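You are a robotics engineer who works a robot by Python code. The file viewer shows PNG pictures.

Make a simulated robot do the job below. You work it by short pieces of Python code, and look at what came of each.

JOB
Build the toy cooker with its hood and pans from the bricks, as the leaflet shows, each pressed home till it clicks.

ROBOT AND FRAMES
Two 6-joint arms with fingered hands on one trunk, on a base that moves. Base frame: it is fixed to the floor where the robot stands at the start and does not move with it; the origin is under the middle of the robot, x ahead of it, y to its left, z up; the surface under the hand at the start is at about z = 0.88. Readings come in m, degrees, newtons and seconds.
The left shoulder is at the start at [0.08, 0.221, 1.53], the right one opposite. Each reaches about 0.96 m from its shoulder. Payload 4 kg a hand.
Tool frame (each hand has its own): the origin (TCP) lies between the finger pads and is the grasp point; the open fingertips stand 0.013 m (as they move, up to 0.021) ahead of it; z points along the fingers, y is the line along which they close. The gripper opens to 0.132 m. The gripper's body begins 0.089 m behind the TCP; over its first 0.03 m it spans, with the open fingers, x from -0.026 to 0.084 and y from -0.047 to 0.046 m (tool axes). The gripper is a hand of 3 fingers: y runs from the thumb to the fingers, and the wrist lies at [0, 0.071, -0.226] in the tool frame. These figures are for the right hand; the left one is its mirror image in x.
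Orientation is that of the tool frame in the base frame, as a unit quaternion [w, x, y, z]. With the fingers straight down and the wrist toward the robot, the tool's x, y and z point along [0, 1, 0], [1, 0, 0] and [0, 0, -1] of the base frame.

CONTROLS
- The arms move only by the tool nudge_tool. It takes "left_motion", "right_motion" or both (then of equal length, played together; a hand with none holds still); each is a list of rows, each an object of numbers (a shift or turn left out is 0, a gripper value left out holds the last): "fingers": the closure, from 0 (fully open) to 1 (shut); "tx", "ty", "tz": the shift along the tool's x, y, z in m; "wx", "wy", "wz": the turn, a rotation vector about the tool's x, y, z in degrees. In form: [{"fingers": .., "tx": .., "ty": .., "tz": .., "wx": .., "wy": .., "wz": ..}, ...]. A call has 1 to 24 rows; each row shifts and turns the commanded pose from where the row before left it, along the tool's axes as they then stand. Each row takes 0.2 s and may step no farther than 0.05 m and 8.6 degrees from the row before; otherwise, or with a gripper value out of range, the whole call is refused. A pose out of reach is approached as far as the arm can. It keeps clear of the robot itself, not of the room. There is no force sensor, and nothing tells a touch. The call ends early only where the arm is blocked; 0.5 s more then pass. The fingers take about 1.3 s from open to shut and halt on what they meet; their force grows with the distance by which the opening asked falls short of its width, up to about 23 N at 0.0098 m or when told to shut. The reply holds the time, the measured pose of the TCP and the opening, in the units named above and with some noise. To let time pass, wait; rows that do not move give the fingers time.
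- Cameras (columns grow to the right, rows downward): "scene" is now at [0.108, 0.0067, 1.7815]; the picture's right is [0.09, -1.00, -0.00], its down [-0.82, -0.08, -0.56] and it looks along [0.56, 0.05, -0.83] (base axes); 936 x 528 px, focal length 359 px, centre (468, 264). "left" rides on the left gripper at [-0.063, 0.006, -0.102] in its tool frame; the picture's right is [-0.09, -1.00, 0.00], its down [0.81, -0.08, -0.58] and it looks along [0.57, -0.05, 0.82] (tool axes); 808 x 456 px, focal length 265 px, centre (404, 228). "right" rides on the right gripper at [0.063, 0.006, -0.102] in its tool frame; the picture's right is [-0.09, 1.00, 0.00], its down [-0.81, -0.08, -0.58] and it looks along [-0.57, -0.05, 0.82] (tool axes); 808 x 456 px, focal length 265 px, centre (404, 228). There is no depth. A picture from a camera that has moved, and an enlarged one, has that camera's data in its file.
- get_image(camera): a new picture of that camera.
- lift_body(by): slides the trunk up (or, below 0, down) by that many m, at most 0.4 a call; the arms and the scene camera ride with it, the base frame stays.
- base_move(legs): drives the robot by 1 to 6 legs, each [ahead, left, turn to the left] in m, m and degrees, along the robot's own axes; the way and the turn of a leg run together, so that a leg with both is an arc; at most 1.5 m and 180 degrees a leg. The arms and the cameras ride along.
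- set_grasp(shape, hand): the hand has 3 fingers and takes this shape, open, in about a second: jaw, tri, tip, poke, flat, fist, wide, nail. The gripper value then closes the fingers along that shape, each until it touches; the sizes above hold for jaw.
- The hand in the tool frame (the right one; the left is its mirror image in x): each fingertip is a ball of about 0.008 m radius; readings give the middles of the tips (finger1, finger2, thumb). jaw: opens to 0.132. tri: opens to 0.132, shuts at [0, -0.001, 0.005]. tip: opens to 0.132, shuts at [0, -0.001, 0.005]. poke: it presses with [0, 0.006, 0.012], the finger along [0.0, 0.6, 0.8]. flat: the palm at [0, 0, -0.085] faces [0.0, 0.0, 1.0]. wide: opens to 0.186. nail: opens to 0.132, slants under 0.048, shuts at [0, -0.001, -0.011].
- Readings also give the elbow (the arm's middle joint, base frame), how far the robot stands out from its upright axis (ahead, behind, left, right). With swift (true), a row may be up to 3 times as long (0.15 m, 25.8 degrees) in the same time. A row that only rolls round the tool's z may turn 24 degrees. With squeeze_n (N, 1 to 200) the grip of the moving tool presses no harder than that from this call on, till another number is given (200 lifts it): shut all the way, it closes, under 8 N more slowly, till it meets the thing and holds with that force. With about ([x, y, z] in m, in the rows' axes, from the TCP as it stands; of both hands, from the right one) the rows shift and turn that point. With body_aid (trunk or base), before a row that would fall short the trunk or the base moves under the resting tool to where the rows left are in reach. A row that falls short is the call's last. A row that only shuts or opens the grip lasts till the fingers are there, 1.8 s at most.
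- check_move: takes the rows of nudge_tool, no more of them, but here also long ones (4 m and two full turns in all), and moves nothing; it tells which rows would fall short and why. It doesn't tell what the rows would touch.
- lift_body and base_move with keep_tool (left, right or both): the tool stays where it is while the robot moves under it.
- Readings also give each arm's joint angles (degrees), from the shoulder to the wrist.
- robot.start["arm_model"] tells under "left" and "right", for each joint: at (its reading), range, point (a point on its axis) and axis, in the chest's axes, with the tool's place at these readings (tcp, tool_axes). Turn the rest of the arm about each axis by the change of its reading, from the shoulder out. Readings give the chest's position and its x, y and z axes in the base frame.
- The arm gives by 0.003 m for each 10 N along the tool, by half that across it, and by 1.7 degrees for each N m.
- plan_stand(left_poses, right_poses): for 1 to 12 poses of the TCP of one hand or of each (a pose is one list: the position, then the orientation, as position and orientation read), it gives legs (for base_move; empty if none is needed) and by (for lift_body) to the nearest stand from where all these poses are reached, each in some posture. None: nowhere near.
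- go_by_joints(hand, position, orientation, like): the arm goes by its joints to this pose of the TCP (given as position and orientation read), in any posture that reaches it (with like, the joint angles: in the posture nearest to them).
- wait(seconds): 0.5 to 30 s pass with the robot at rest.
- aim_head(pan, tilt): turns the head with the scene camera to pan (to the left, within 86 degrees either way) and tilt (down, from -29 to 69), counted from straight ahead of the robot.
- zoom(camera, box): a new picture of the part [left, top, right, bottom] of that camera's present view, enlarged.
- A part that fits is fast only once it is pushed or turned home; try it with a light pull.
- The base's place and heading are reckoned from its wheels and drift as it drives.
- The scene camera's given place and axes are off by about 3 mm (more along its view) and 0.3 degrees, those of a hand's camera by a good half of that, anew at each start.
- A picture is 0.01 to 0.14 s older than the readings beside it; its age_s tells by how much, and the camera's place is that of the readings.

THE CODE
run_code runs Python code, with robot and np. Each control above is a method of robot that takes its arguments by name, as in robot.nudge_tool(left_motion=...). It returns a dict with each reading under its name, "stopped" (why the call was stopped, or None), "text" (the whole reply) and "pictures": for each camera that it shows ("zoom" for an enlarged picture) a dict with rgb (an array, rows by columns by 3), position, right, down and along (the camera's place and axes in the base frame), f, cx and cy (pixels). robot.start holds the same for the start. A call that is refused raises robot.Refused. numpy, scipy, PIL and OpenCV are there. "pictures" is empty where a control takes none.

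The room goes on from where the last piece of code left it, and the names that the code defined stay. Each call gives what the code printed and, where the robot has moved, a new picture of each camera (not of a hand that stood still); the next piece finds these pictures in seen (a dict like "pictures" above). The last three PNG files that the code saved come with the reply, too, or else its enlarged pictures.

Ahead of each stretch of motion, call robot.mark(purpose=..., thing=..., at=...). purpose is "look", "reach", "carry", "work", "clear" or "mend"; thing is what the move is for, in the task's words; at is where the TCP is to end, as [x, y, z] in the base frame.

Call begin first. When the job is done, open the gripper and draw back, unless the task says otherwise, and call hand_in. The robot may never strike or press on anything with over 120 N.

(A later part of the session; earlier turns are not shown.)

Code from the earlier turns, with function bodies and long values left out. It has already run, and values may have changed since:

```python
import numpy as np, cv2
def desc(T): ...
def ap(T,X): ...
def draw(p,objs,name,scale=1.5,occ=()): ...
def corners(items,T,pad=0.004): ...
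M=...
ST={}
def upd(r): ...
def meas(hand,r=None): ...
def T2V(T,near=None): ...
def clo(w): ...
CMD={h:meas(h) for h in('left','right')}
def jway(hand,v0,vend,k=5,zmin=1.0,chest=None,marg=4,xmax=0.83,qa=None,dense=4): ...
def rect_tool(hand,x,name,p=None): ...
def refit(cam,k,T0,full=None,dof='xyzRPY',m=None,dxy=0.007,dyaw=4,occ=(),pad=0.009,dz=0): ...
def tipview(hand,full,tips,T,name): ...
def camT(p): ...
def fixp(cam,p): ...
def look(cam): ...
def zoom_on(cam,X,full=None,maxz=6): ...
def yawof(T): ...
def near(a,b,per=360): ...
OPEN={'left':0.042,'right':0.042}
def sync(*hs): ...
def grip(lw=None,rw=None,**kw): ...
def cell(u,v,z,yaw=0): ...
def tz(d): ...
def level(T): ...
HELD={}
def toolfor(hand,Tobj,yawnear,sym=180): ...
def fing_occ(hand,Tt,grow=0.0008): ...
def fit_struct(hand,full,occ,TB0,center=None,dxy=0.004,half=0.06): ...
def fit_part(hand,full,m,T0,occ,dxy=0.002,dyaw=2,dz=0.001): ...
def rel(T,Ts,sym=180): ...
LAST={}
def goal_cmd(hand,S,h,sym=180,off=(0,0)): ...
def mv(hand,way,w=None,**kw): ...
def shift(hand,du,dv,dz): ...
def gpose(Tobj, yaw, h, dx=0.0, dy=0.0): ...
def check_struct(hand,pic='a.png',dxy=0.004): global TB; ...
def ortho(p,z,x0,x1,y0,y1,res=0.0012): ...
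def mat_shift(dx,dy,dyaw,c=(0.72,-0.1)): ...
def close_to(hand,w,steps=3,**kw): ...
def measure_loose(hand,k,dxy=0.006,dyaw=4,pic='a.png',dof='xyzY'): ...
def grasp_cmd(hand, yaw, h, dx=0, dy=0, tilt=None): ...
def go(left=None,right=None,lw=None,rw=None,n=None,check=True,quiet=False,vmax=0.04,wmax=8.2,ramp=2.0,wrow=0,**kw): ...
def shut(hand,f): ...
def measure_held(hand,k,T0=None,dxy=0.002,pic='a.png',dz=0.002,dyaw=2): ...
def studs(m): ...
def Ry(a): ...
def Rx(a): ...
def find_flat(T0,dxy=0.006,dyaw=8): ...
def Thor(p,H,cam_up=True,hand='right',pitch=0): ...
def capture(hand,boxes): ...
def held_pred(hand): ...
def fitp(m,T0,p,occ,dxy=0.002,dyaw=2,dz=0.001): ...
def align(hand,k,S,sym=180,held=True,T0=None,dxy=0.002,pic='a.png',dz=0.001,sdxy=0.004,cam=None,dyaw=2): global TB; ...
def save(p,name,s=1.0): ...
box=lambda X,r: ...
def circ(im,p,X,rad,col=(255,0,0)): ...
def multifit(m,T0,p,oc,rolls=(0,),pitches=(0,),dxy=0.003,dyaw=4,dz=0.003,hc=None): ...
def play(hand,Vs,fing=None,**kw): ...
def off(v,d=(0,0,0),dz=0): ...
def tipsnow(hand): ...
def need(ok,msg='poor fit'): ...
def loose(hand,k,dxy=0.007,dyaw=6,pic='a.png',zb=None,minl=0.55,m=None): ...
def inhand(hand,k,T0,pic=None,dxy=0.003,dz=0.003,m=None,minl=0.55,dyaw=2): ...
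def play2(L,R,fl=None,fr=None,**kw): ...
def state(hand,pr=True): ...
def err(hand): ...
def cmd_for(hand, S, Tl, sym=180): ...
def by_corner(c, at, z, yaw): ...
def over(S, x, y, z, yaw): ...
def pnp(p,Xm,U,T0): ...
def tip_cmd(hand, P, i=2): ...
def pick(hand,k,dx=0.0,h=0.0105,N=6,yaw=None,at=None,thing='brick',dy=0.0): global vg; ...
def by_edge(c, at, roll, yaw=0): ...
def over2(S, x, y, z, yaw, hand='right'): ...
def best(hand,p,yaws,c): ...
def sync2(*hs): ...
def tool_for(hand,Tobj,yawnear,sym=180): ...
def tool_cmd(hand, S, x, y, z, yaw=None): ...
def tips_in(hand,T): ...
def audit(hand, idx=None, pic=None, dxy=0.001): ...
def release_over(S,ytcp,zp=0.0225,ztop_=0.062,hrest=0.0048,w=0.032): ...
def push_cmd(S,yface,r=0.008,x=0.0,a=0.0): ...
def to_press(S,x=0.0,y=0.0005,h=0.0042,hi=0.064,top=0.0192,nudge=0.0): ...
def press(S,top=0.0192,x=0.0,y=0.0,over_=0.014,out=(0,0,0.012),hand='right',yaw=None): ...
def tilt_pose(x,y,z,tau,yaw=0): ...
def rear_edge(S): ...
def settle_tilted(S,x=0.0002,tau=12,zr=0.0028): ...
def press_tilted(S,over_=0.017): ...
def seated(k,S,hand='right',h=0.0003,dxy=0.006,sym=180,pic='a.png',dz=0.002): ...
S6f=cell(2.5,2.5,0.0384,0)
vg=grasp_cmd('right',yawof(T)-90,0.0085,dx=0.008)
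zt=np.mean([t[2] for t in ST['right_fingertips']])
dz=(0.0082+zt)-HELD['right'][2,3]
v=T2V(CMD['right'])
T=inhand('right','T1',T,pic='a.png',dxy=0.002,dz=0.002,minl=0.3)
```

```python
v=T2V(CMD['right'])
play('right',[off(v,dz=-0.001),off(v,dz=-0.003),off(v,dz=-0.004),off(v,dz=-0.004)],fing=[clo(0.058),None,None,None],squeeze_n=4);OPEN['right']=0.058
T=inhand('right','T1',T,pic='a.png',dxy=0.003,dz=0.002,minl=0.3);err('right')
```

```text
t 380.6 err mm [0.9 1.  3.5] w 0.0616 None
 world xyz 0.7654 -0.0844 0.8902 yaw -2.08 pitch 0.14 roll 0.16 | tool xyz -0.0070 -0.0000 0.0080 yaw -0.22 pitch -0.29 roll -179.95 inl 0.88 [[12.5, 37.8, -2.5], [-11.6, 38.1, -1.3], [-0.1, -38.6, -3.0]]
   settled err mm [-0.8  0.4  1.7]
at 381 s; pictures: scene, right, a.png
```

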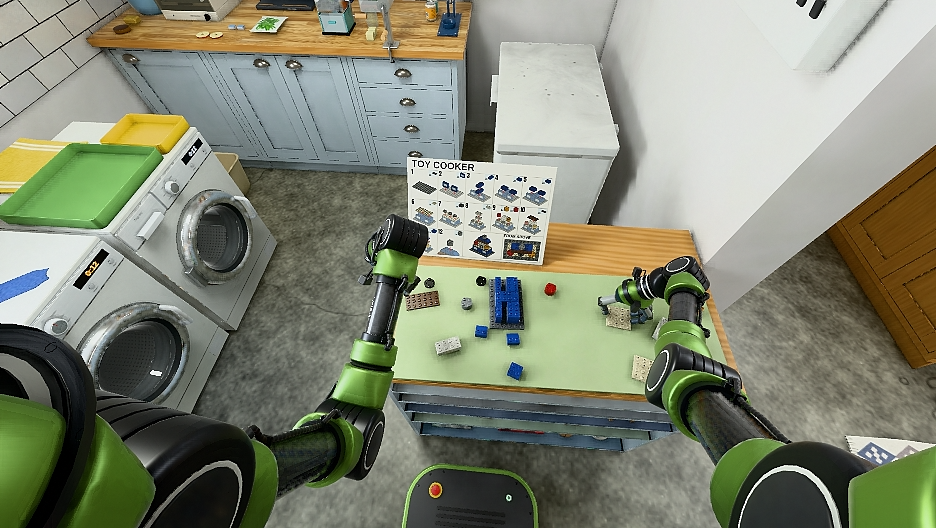

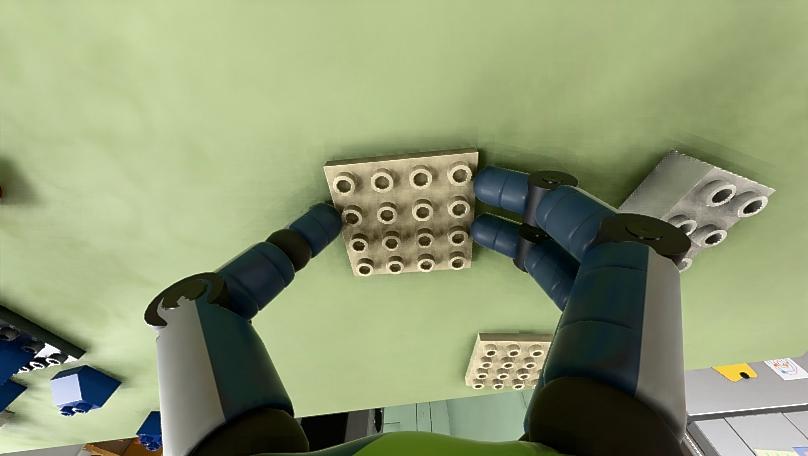

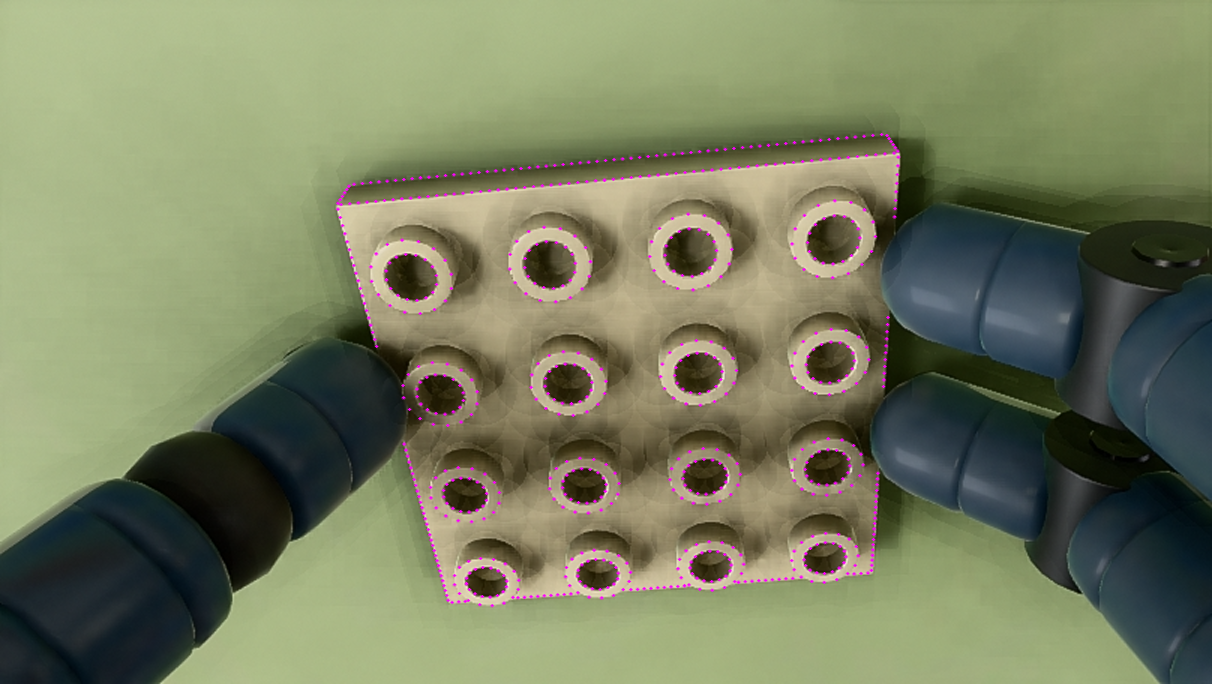

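```python
v=T2V(CMD['right'])
play('right',[off(v,dz=-0.0003),off(v,dz=-0.001),off(v,dz=-0.0015),off(v,dz=-0.0015)],fing=[clo(0.052),None,None,None],squeeze_n=4);OPEN['right']=0.052
T=inhand('right','T1',T,pic='a.png',dxy=0.003,dz=0.002,minl=0.3);err('right')
```

```text
t 381.5 err mm [0.9 0.6 4.8] w 0.0612 None
 world xyz 0.7654 -0.0844 0.8903 yaw -2.07 pitch 0.12 roll 0.17 | tool xyz -0.0071 -0.0004 0.0078 yaw -0.20 pitch -0.32 roll 180.00 inl 0.89 [[11.6, 37.2, -2.9], [-11.9, 36.5, -2.3], [-0.1, -38.6, -3.0]]
   settled err mm [-0.7 -0.   3. ]
at 382 s; pictures: scene, a.png
```

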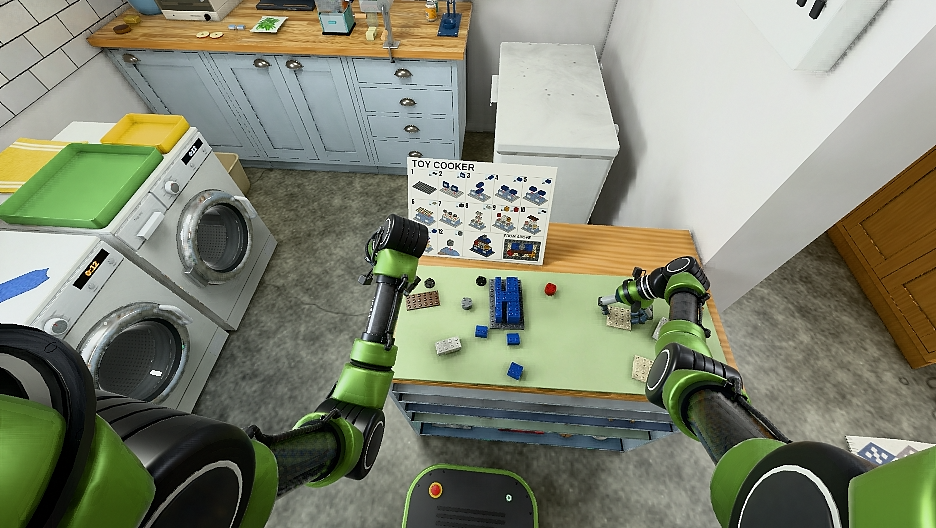

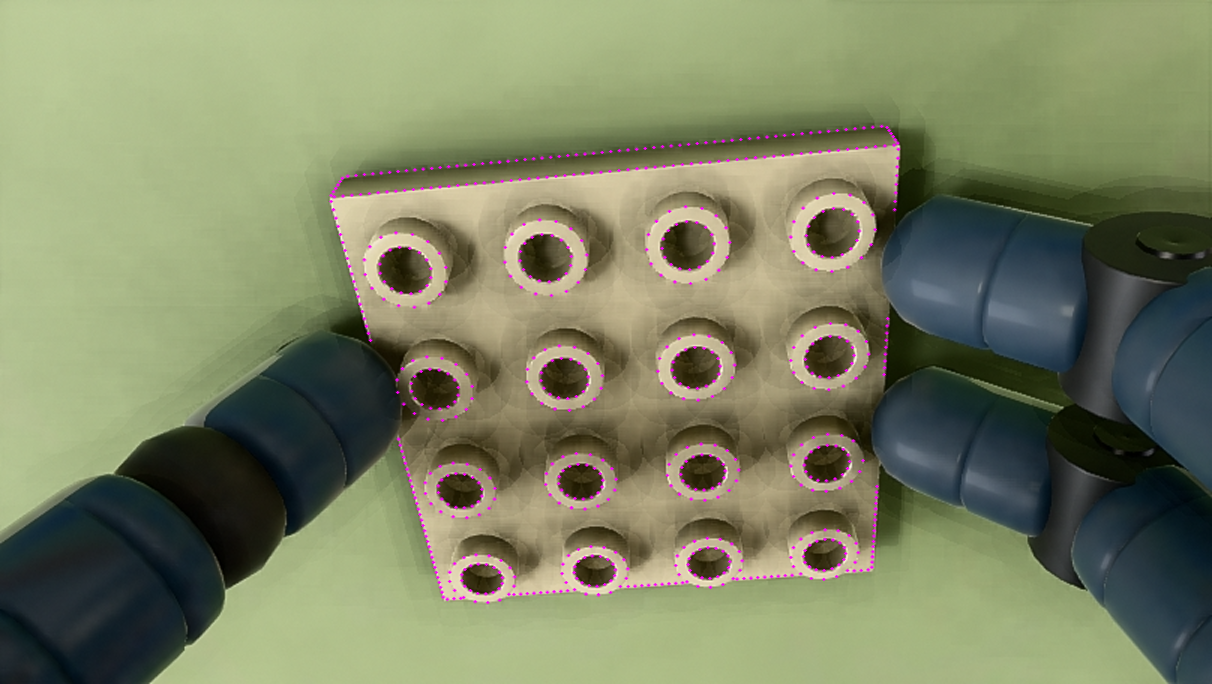

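```python
robot.mark(purpose='carry',thing='tan 4x4 plate',at=over(S6f,0,0,0.012,0)[:3].round(3).tolist())
v=T2V(CMD['right'])
play('right',[off(v,dz=0.002),off(v,dz=0.004),off(v,dz=0.007),off(v,dz=0.011)])
full,(p,)=capture('right',[corners(M['T'],T,0.012)]);oc=fing_occ('right',full['tool'])
T=multifit(M['T'],tz(0.004)@T,p,oc,rolls=(0,-5,5),dxy=0.003,dyaw=3,dz=0.005);H=np.linalg.inv(full['tool'])@T
print(desc(T),'| tool',desc(H),tipsnow('right'),ST['right_grip_width']);draw(p,[(M['T'],T)],'a.png',occ=oc);LAST.update(T=T,Tt=full['tool'])
```

```text
t 382.9 err mm [ 0.4 -0.6 -0.9] w 0.0599 None
[0.87, 0.87, 0.87]
xyz 0.7667 -0.0857 0.8907 yaw -2.02 pitch 0.13 roll 0.04 | tool xyz -0.0068 -0.0006 0.0142 yaw -0.33 pitch -0.20 roll -179.97 [[12.5, 34.4, -3.3], [-11.6, 36.2, -2.7], [-0.9, -35.8, -4.2]] 0.0599
at 384 s; pictures: scene, right, a.png
```

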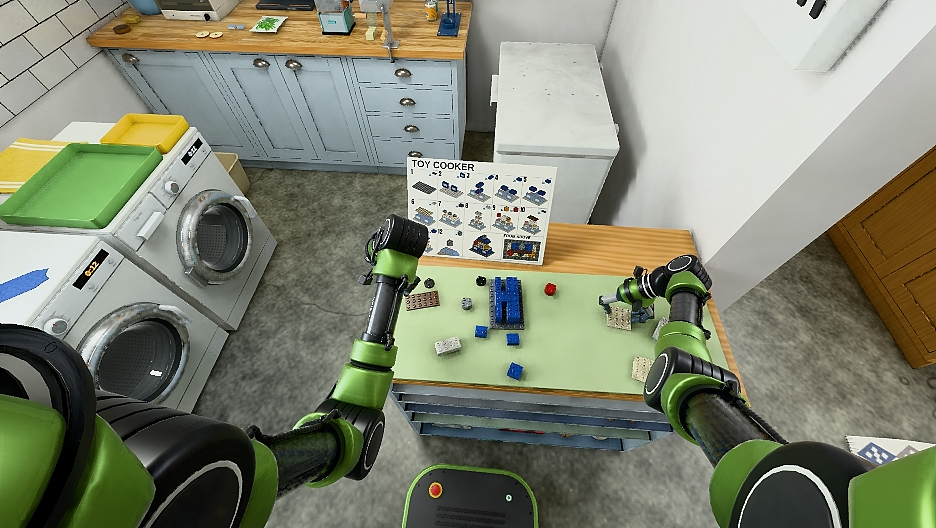

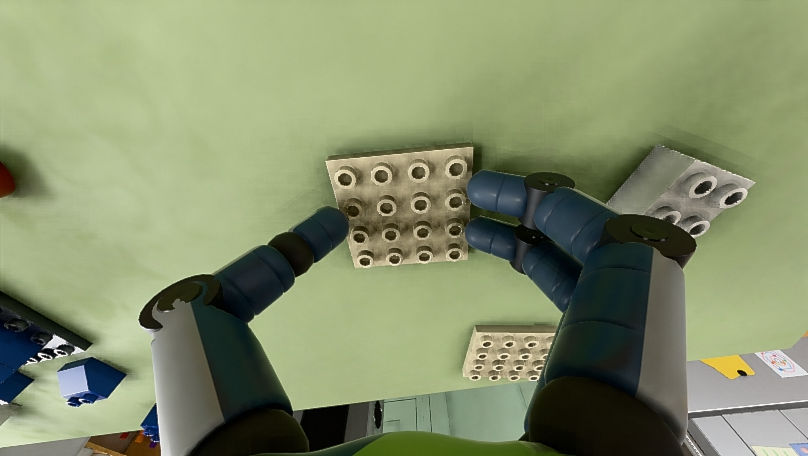

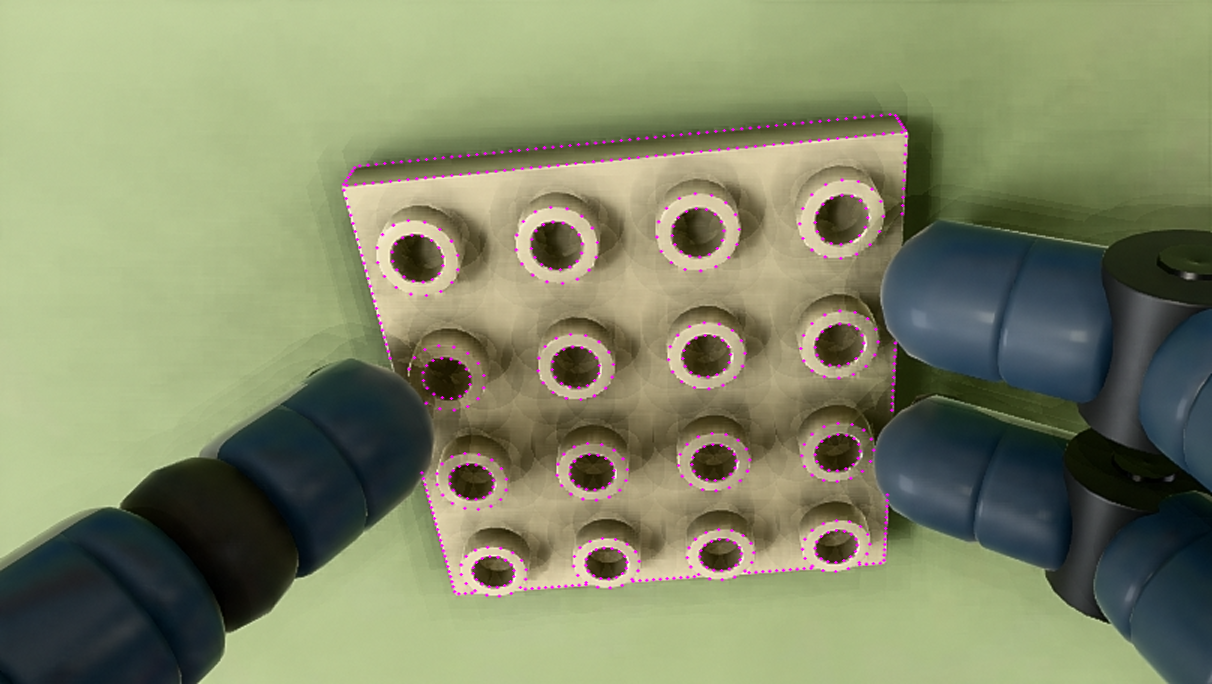

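```python
import inspect
from PIL import Image
Image.fromarray(look('scene')['rgb']).save('a.png')
Image.fromarray(look('right')['rgb']).save('b.png')
print(ST['right_fingertips'],ST['right_position'],ST['right_grip_width'])
for k in ['T','K','Rd','S','B22','Br','B24']:
    m=M[k]; print(k,type(m), {kk:(np.shape(v) if hasattr(v,'__len__') else v) for kk,v in m.items()} if isinstance(m,dict) else None)
print(robot.start['text'][:6000])
```

```text
[[0.0125, 0.0344, -0.0033], [-0.0116, 0.0362, -0.0027], [-0.0009, -0.0358, -0.0042]] [0.7736, -0.0857, 0.9052] 0.0599
T <class 'dict'> {'kind': (), 'nx': 4, 'ny': 4, 'h': 0.0064}
K <class 'dict'> {'kind': (), 'nx': 2, 'ny': 2, 'h': 0.0064}
Rd <class 'dict'> {'kind': (), 'nx': 2, 'ny': 2, 'h': 0.0192}
S <class 'dict'> {'kind': (), 'nx': 2, 'ny': 2, 'h': 0.0192}
B22 <class 'dict'> {'kind': (), 'nx': 2, 'ny': 2, 'h': 0.0192}
Br <class 'dict'> {'kind': (), 'nx': 6, 'ny': 3, 'h': 0.0064}
B24 <class 'dict'> {'kind': (), 'nx': 4, 'ny': 2, 'h': 0.0192}
clock: 0.0
left_position: [0.7273, 0.2214, 0.9998]
left_orientation: [0.174, 0.686, 0.685, 0.174]
left_grip_width: 0.1316
left_shape: jaw
left_fingertips: [[-0.0121, 0.073, 0.0054], [0.012, 0.0745, 0.005], [0.0, -0.0757, 0.0041]]
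left_joint angles: [0.0, 36.6, 0.0, 56.8, 0.0, -104.6, 0.0]
left_elbow: [0.3347, 0.221, 1.2521]
right_position: [0.6581, -0.1858, 0.9852]
right_orientation: [-0.002, 0.708, 0.707, -0.001]
right_grip_width: 0.1318
right_shape: jaw
right_fingertips: [[0.0119, 0.0744, 0.0053], [-0.012, 0.0736, 0.005], [0.0, -0.0755, 0.0044]]
right_joint angles: [-3.1, 52.6, 0.0, 23.5, 2.2, -115.9, 3.4]
right_elbow: [0.4015, -0.2043, 1.3316]
trunk travel left (down, up): [-0.783, 0.057]
robot x, y, heading: [-0.0043, -0.0022, 0.0]
stands out: [0.807, 0.29, 0.293, 0.296]
chest position: [0.0059, -0.0009, 1.5303]
chest axes: [[1.0, 0.0, -0.0039], [0.0, 1.0, -0.0001], [0.0039, 0.0001, 1.0]]
head pan, tilt: [5.2, 55.7]
at 384 s; pictures: a.png, b.png
```

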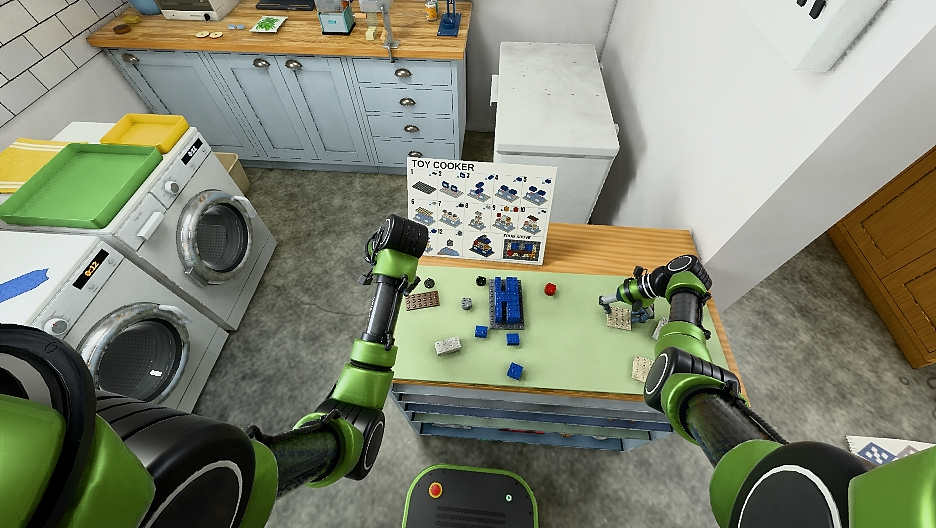

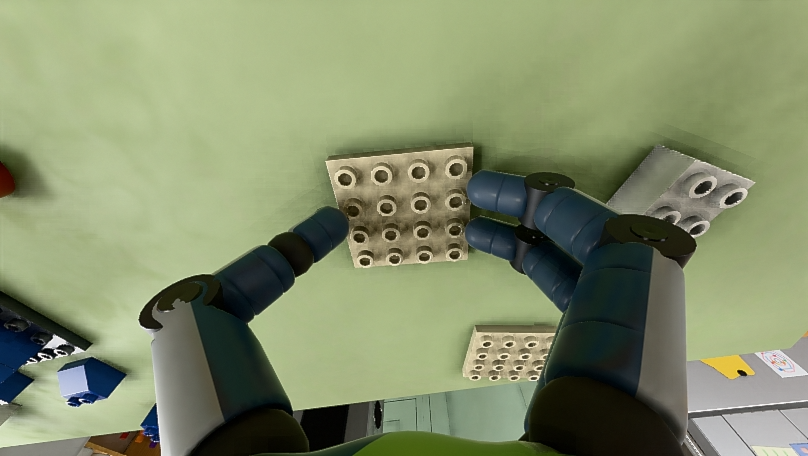

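```python
def tipsW(hand):
    T=meas(hand);return ap(T,np.array(ST[hand+'_fingertips']))
print(ST['left_fingertips'],ST['left_grip_width'])
ims=[]
for hand in ['left','right']:
    full=look(hand);P=tipsW(hand)
    row=[]
    for idx in ([0,1],[2]):
        X=np.vstack([P[i]+np.array([[a,b,c] for a in(-1,1) for b in (-1,1) for c in (-1,1)])*0.014 for i in idx])
        z=zoom_on(hand,X,full);row.append(z['rgb'])
    ims.append(np.hstack(row))
Image.fromarray(np.vstack(ims)).save('a.png')
full=look('scene');P=tipsW('right')
X=np.vstack([p+np.array([[a,b,c] for a in(-1,1) for b in (-1,1) for c in (-1,1)])*0.02 for p in P])
Image.fromarray(zoom_on('scene',X,full)['rgb']).save('b.png')
```

```text
[[-0.0113, 0.0297, -0.0105], [0.0125, 0.0301, -0.011], [-0.0001, -0.0312, -0.0115]] 0.0436
at 384 s; pictures: a.png, b.png
```

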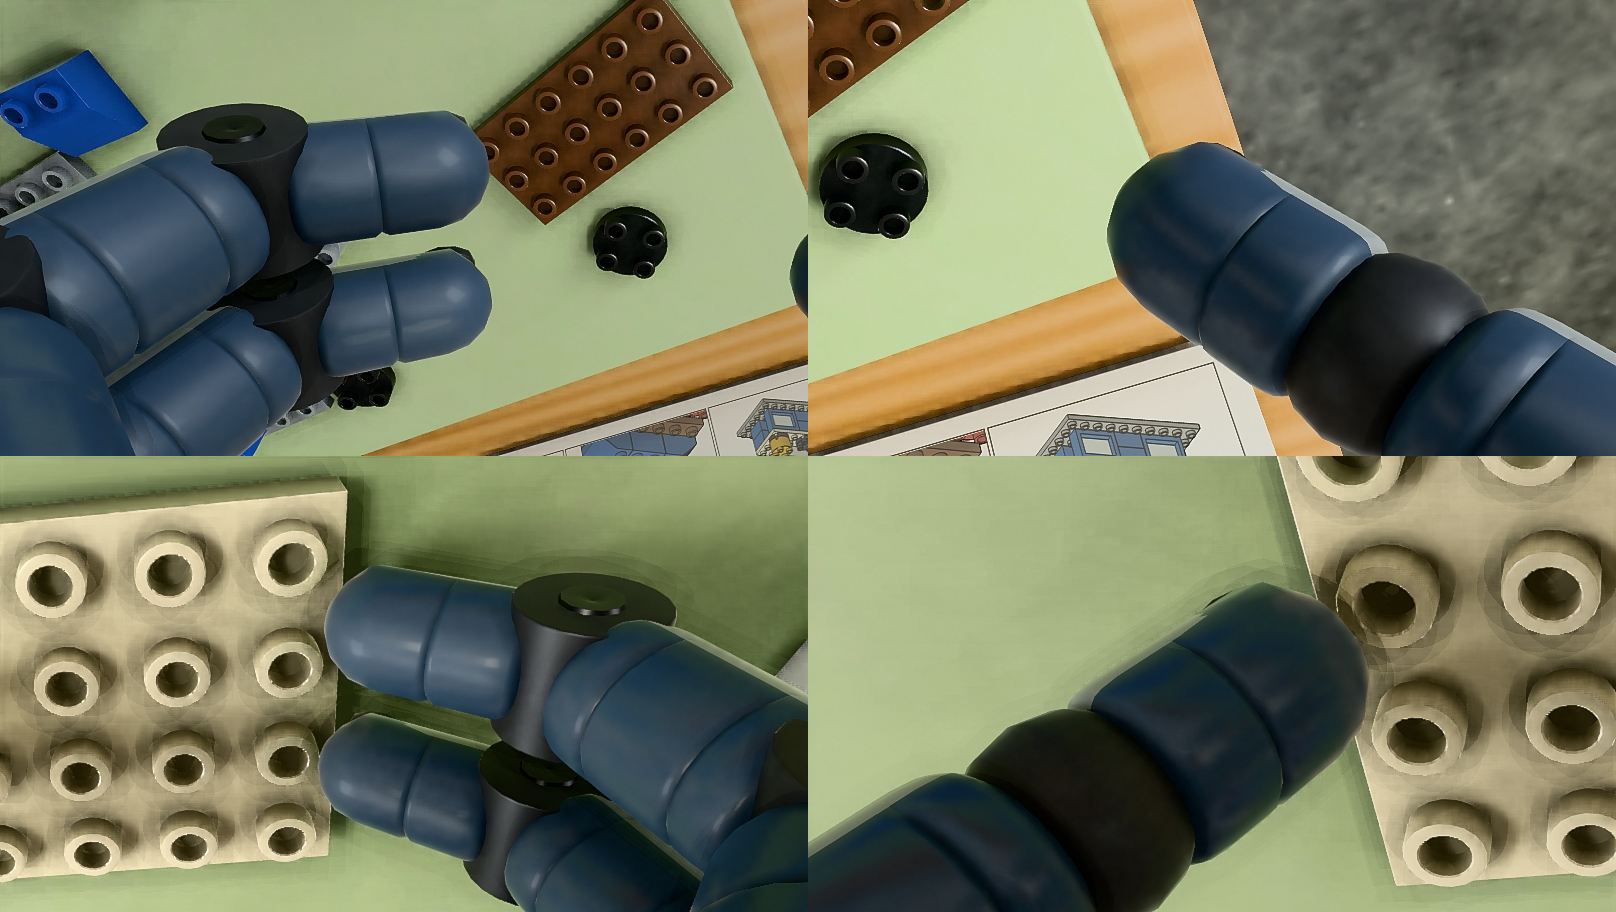

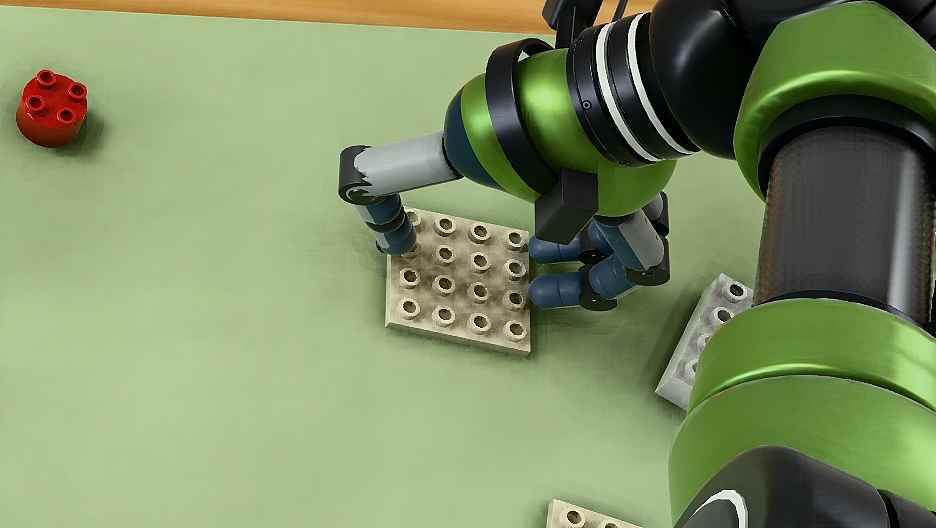

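```python
def onplane_tool(hand,z,full,uv,xp):
    T=full['tool'];o=np.array(z['position']);d=np.array(z['along'])+np.array(z['right'])*(uv[0]-z['cx'])/z['f']+np.array(z['down'])*(uv[1]-z['cy'])/z['f']
    Ti=np.linalg.inv(T);o=Ti[:3,:3]@o+Ti[:3,3];d=Ti[:3,:3]@d
    return o+d*(xp-o[0])/d[0]
ZZ={}
for hand in ['left','right']:
    full,_=capture(hand,[])
    P=tipsW(hand)
    for idx in ([0,1],[2]):
        X=np.vstack([P[i]+np.array([[a,b,c] for a in(-1,1) for b in (-1,1) for c in (-1,1)])*0.014 for i in idx])
        ZZ[hand,idx[0]]=(zoom_on(hand,X,full),full)
def rep(hand,i,pts,xp):
    z,full=ZZ[hand,i];Q=[onplane_tool(hand,z,full,p,xp) for p in pts]
    d=Q[0]-Q[1];print(hand,i,[ (q*1000).round(1) for q in Q],'len %.1f slant %.1f'%(np.linalg.norm(d)*1000,np.degrees(np.arctan2(abs(d[1]),d[2]))))
rep('left',2,[(392,235),(577,355)],0.0)
rep('left',0,[(428,172),(238,198)],-0.012)
rep('right',2,[(1275-808,675-456),(1085-808,812-456)],0.0)
rep('right',0,[(388,627-456),(590,660-456)],0.012)
print(ST['left_fingertips'],ST['right_fingertips'])
z=ZZ['left',0][0];Image.fromarray(z['rgb'][60:380,340:540]).resize((800,1280),Image.BICUBIC).save('a.png')
z=ZZ['left',2][0];Image.fromarray(z['rgb'][110:330,270:520]).resize((1000,880),Image.BICUBIC).save('b.png')
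```

```text
left 2 [array([  0. , -30.8, -12.2]), array([  0. , -43.7, -28.3])] len 20.6 slant 38.7
left 0 [array([-12. ,  29.3, -13. ]), array([-12. ,  49.4, -22.8])] len 22.4 slant 64.1
right 2 [array([  0. , -33.7,  -5.1]), array([  0. , -45.1, -23. ])] len 21.3 slant 32.5
right 0 [array([12. , 34. , -5.9]), array([ 12. ,  53.6, -17.7])] len 22.9 slant 59.0
[[-0.0113, 0.0297, -0.0105], [0.0125, 0.0301, -0.011], [-0.0001, -0.0312, -0.0115]] [[0.0125, 0.0344, -0.0033], [-0.0116, 0.0362, -0.0027], [-0.0009, -0.0358, -0.0042]]
at 384 s; pictures: a.png, b.png
```

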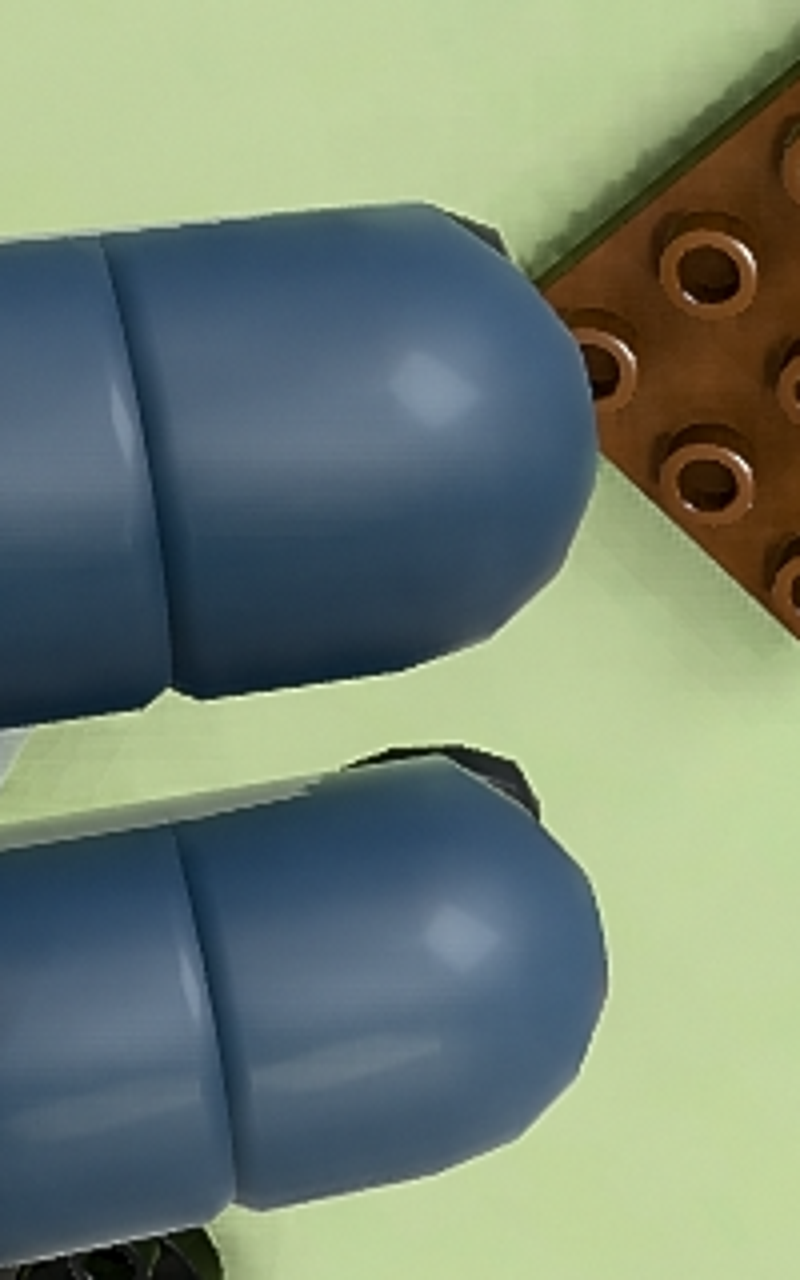

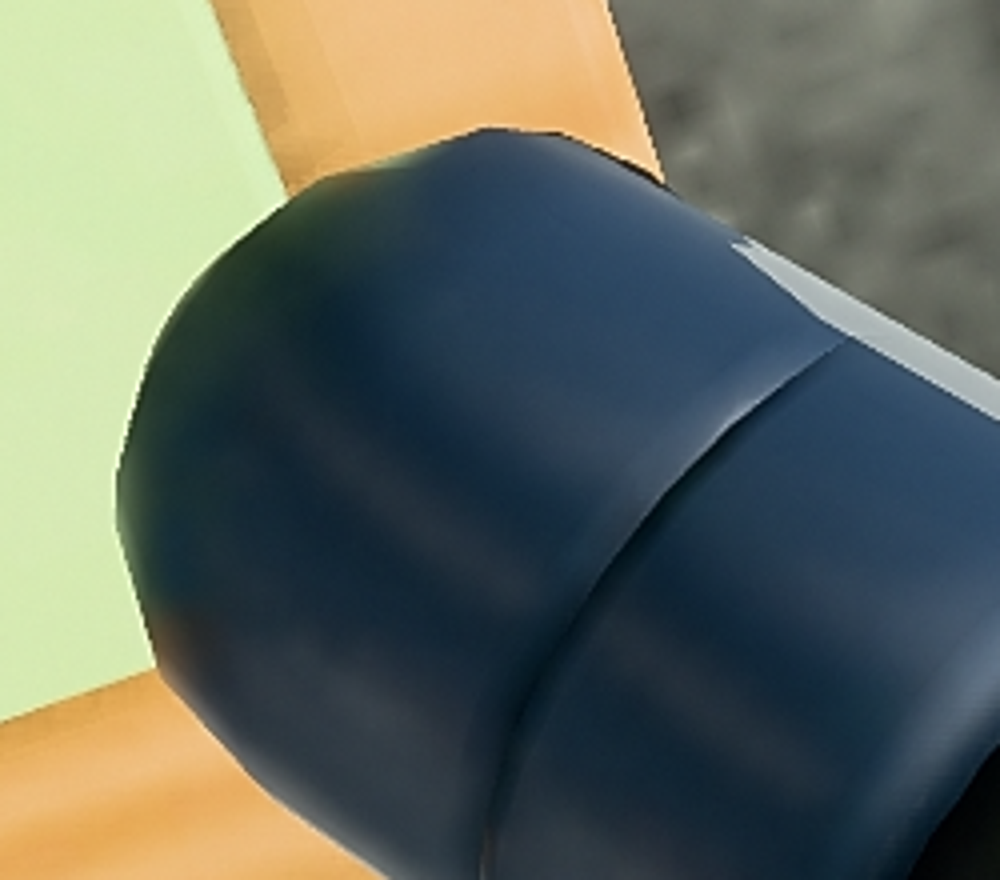

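```python
v=T2V(CMD['right']);print(v)
robot.mark(purpose='mend',thing='tan 4x4 plate',at=[0.774,-0.086,0.905])
mv('right',[off(v,dz=0.016)])
upd(robot.set_grasp(shape='jaw',hand='right'));OPEN['right']=0.132
v=T2V(CMD['right'])
play('right',[off(v,dz=-0.001),off(v,dz=-0.002),off(v,dz=-0.003),off(v,dz=-0.004)],fing=[clo(0.069),None,None,None],squeeze_n=200);OPEN['right']=0.069
T=loose('right','T1',dxy=0.005,dyaw=4);err('right');print(ST['right_fingertips'],ST['right_grip_width'])
```

```text
[  0.77316394  -0.08511525   0.90606806 -92.03205697  -0.16047139  -0.23175688]
 t 384.4 right 1 rows; meas [  0.7734  -0.0839   0.9213 -92.177   -0.1146   0.0022] err mm [ 0.2  1.2 -0.8] w 0.054 chest z 1.5625
 t 387.8 err mm [-0.3  0.4 -0.7] w 0.0683 None
  T1 xyz 0.7663 -0.0850 0.8912 yaw -1.84 pitch 0.00 roll 0.00 | tool xyz -0.0065 -0.0005 0.0258 yaw -0.36 pitch -0.01 roll 179.88 inl 0.90
   settled err mm [-0.5 -0.6 -1.1]
[[0.012, 0.0417, 0.0048], [-0.0115, 0.0425, 0.0049], [-0.0001, -0.0426, 0.0039]] 0.0683
at 388 s; pictures: scene, right, a.png
```

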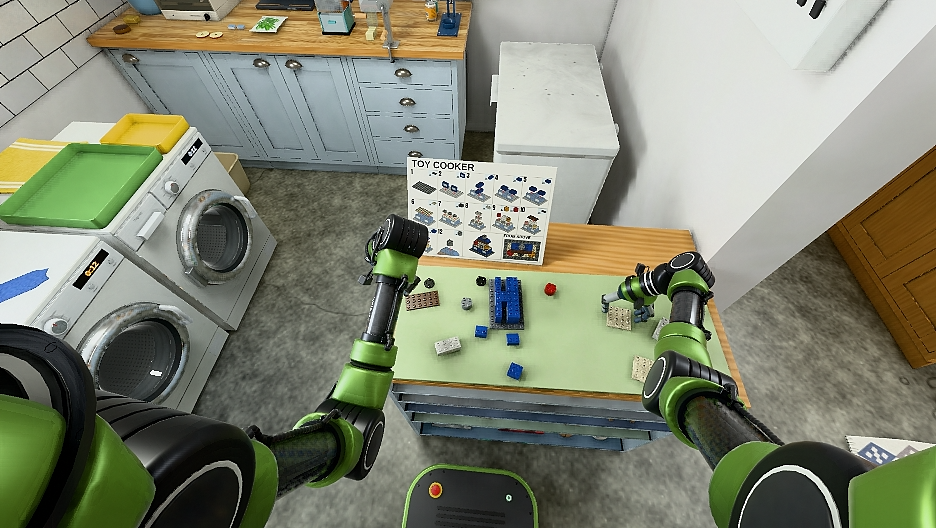

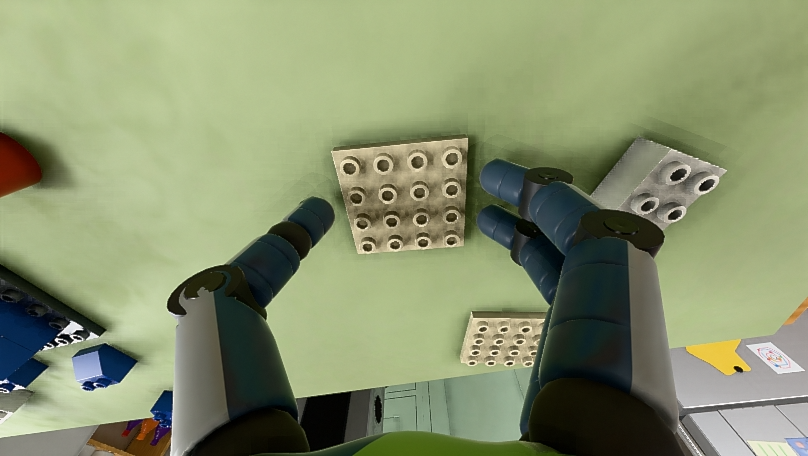

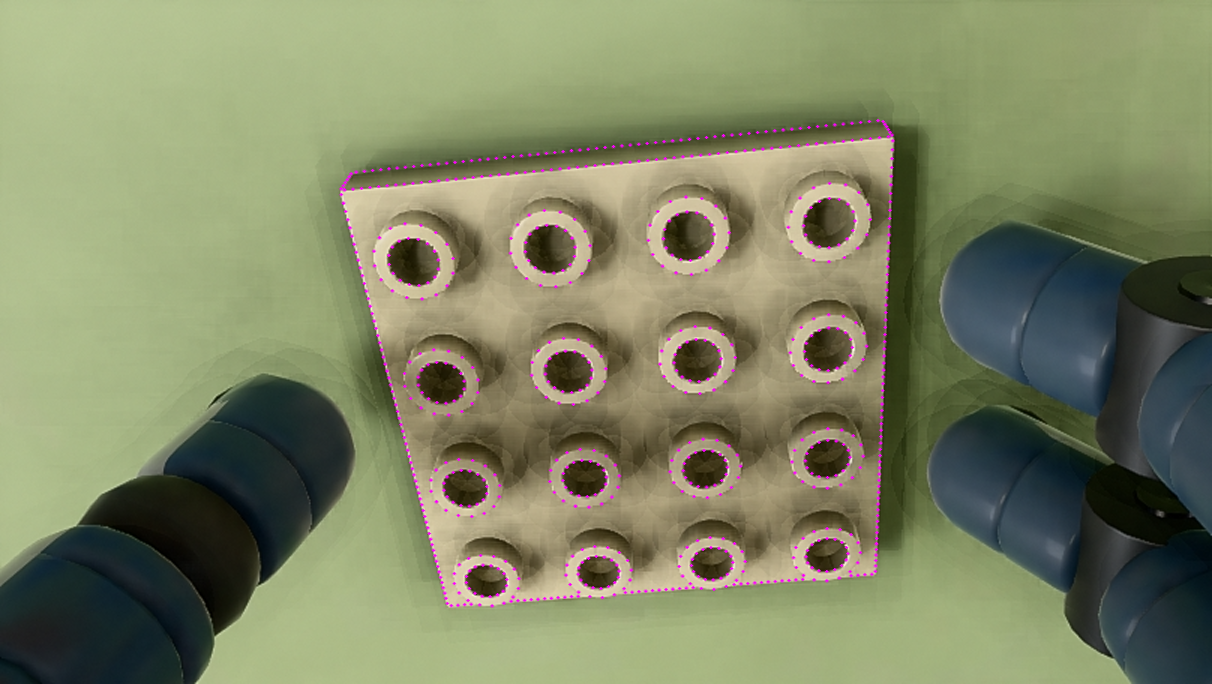

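```python
vg=grasp_cmd('right',yawof(T)-90,0.0068,dx=0.007,dy=0.0)
play('right',[off(vg,dz=0.006),off(vg,dz=0.002),vg])
T=inhand('right','T1',T,pic='a.png',dxy=0.002,dz=0.002,minl=0.4);err('right');print(ST['right_fingertips'])
```

```text
t 388.6 err mm [0.8 0.2 1.9] w 0.0678 None
 world xyz 0.7660 -0.0841 0.8913 yaw -2.04 pitch 0.09 roll 0.10 | tool xyz -0.0078 0.0002 0.0148 yaw 0.13 pitch -0.07 roll -179.89 inl 0.88 [[12.0, 41.7, 4.8], [-11.5, 42.5, 4.9], [-0.1, -42.6, 3.9]]
   settled err mm [0.  0.5 1.9]
[[0.012, 0.0417, 0.0048], [-0.0115, 0.0425, 0.0049], [-0.0001, -0.0426, 0.0039]]
at 389 s; pictures: scene, right, a.png
```

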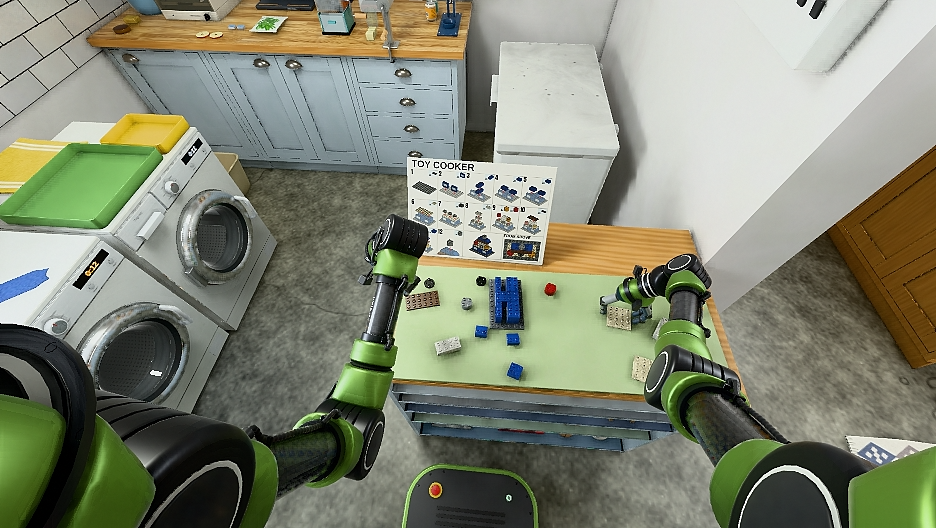

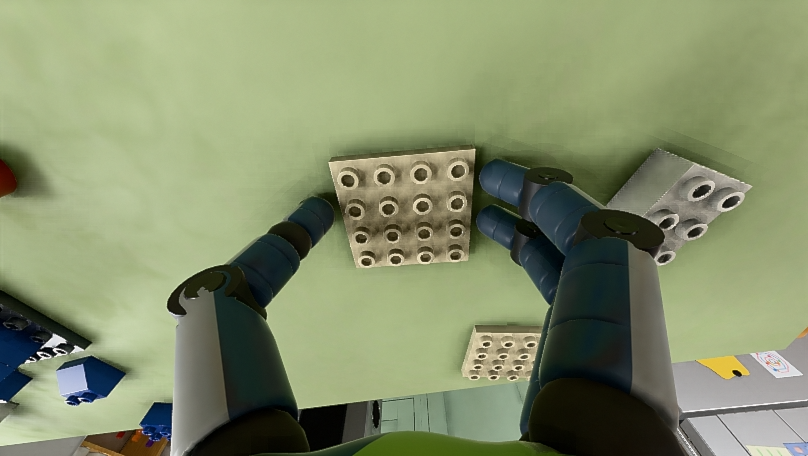

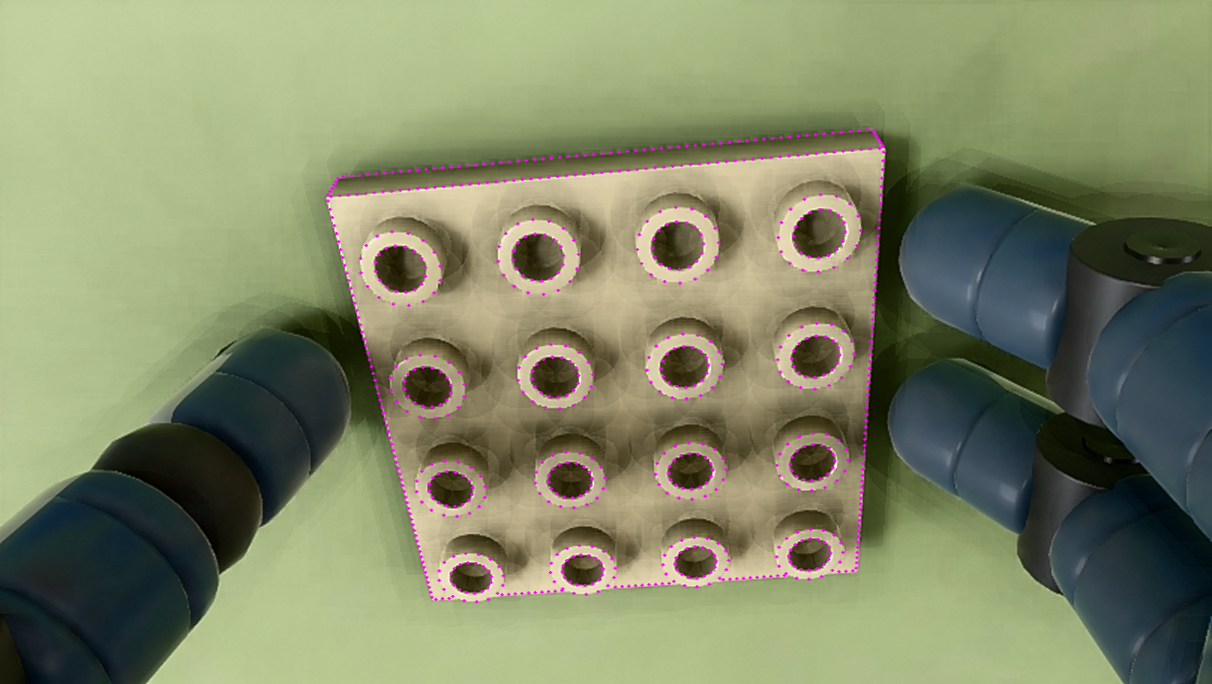

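```python
vg=off(vg,dz=-0.003)
play('right',[vg])
T=inhand('right','T1',T,pic='a.png',dxy=0.002,dz=0.002,minl=0.4);err('right');print(ST['right_fingertips'])
```

```text
t 389.1 err mm [ 0.8 -0.2  4.5] w 0.0678 None
 world xyz 0.7660 -0.0846 0.8915 yaw -1.98 pitch 0.01 roll 0.11 | tool xyz -0.0078 -0.0003 0.0143 yaw 0.13 pitch -0.20 roll -179.70 inl 0.88 [[12.0, 41.7, 4.8], [-11.5, 42.5, 4.9], [-0.1, -42.6, 3.9]]
   settled err mm [ 0.  -0.5  4.8]
[[0.012, 0.0417, 0.0048], [-0.0115, 0.0425, 0.0049], [-0.0001, -0.0426, 0.0039]]
at 389 s; pictures: scene, a.png
```

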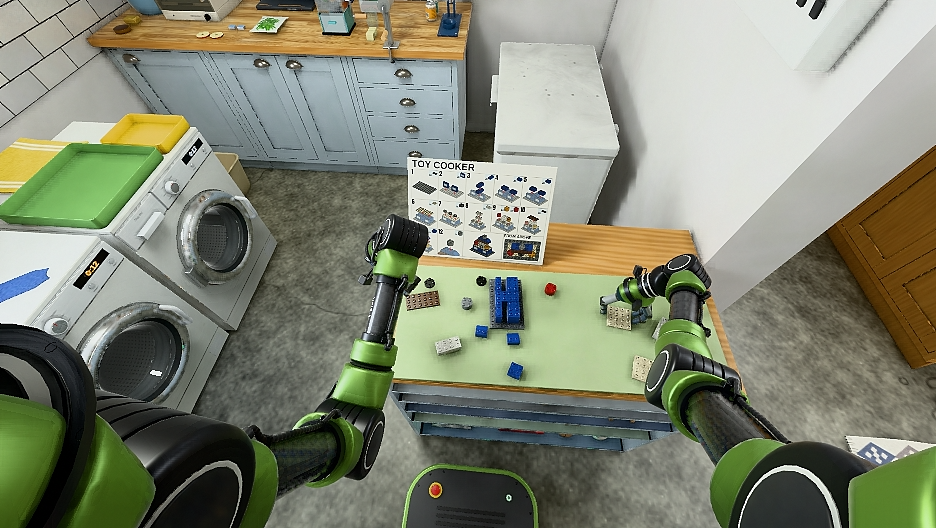

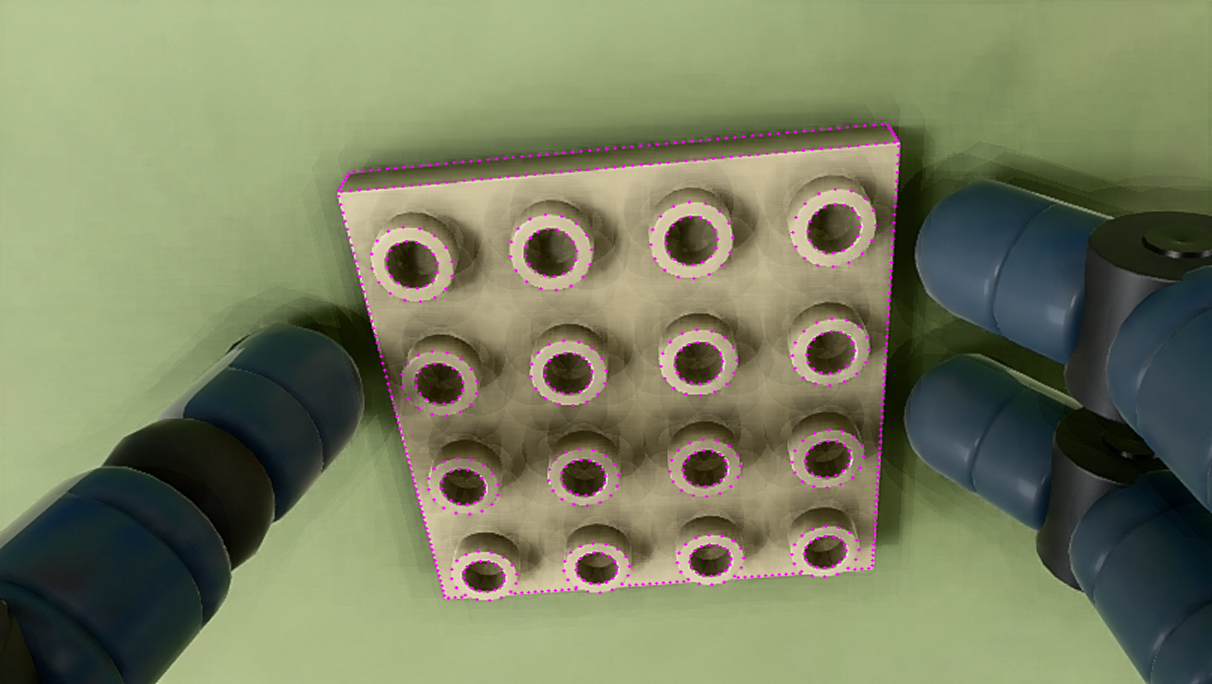

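```python
vg=off(vg,dz=0.0036)
play('right',[vg])
shut('right',3)
T=inhand('right','T1',T,pic='a.png',dxy=0.003,dz=0.002,minl=0.4);err('right');print(ST['right_fingertips'])
```

```text
t 389.6 err mm [0.9 0.2 1.2] w 0.0683 None
 t 390.6 w 0.0591 tips [[0.0118, 0.0382, 0.0062], [-0.0127, 0.0385, 0.0055], [-0.0003, -0.0383, 0.0041]] gap 0.0596 None
 world xyz 0.7663 -0.0859 0.8924 yaw -2.12 pitch 0.18 roll 0.12 | tool xyz -0.0078 0.0002 0.0151 yaw 0.23 pitch -0.31 roll -179.56 inl 0.87 [[11.8, 38.2, 6.2], [-12.7, 38.5, 5.5], [-0.3, -38.3, 4.1]]
   settled err mm [ 0.4 -1.2  2.7]
[[0.0118, 0.0382, 0.0062], [-0.0127, 0.0385, 0.0055], [-0.0003, -0.0383, 0.0041]]
at 391 s; pictures: scene, right, a.png
```

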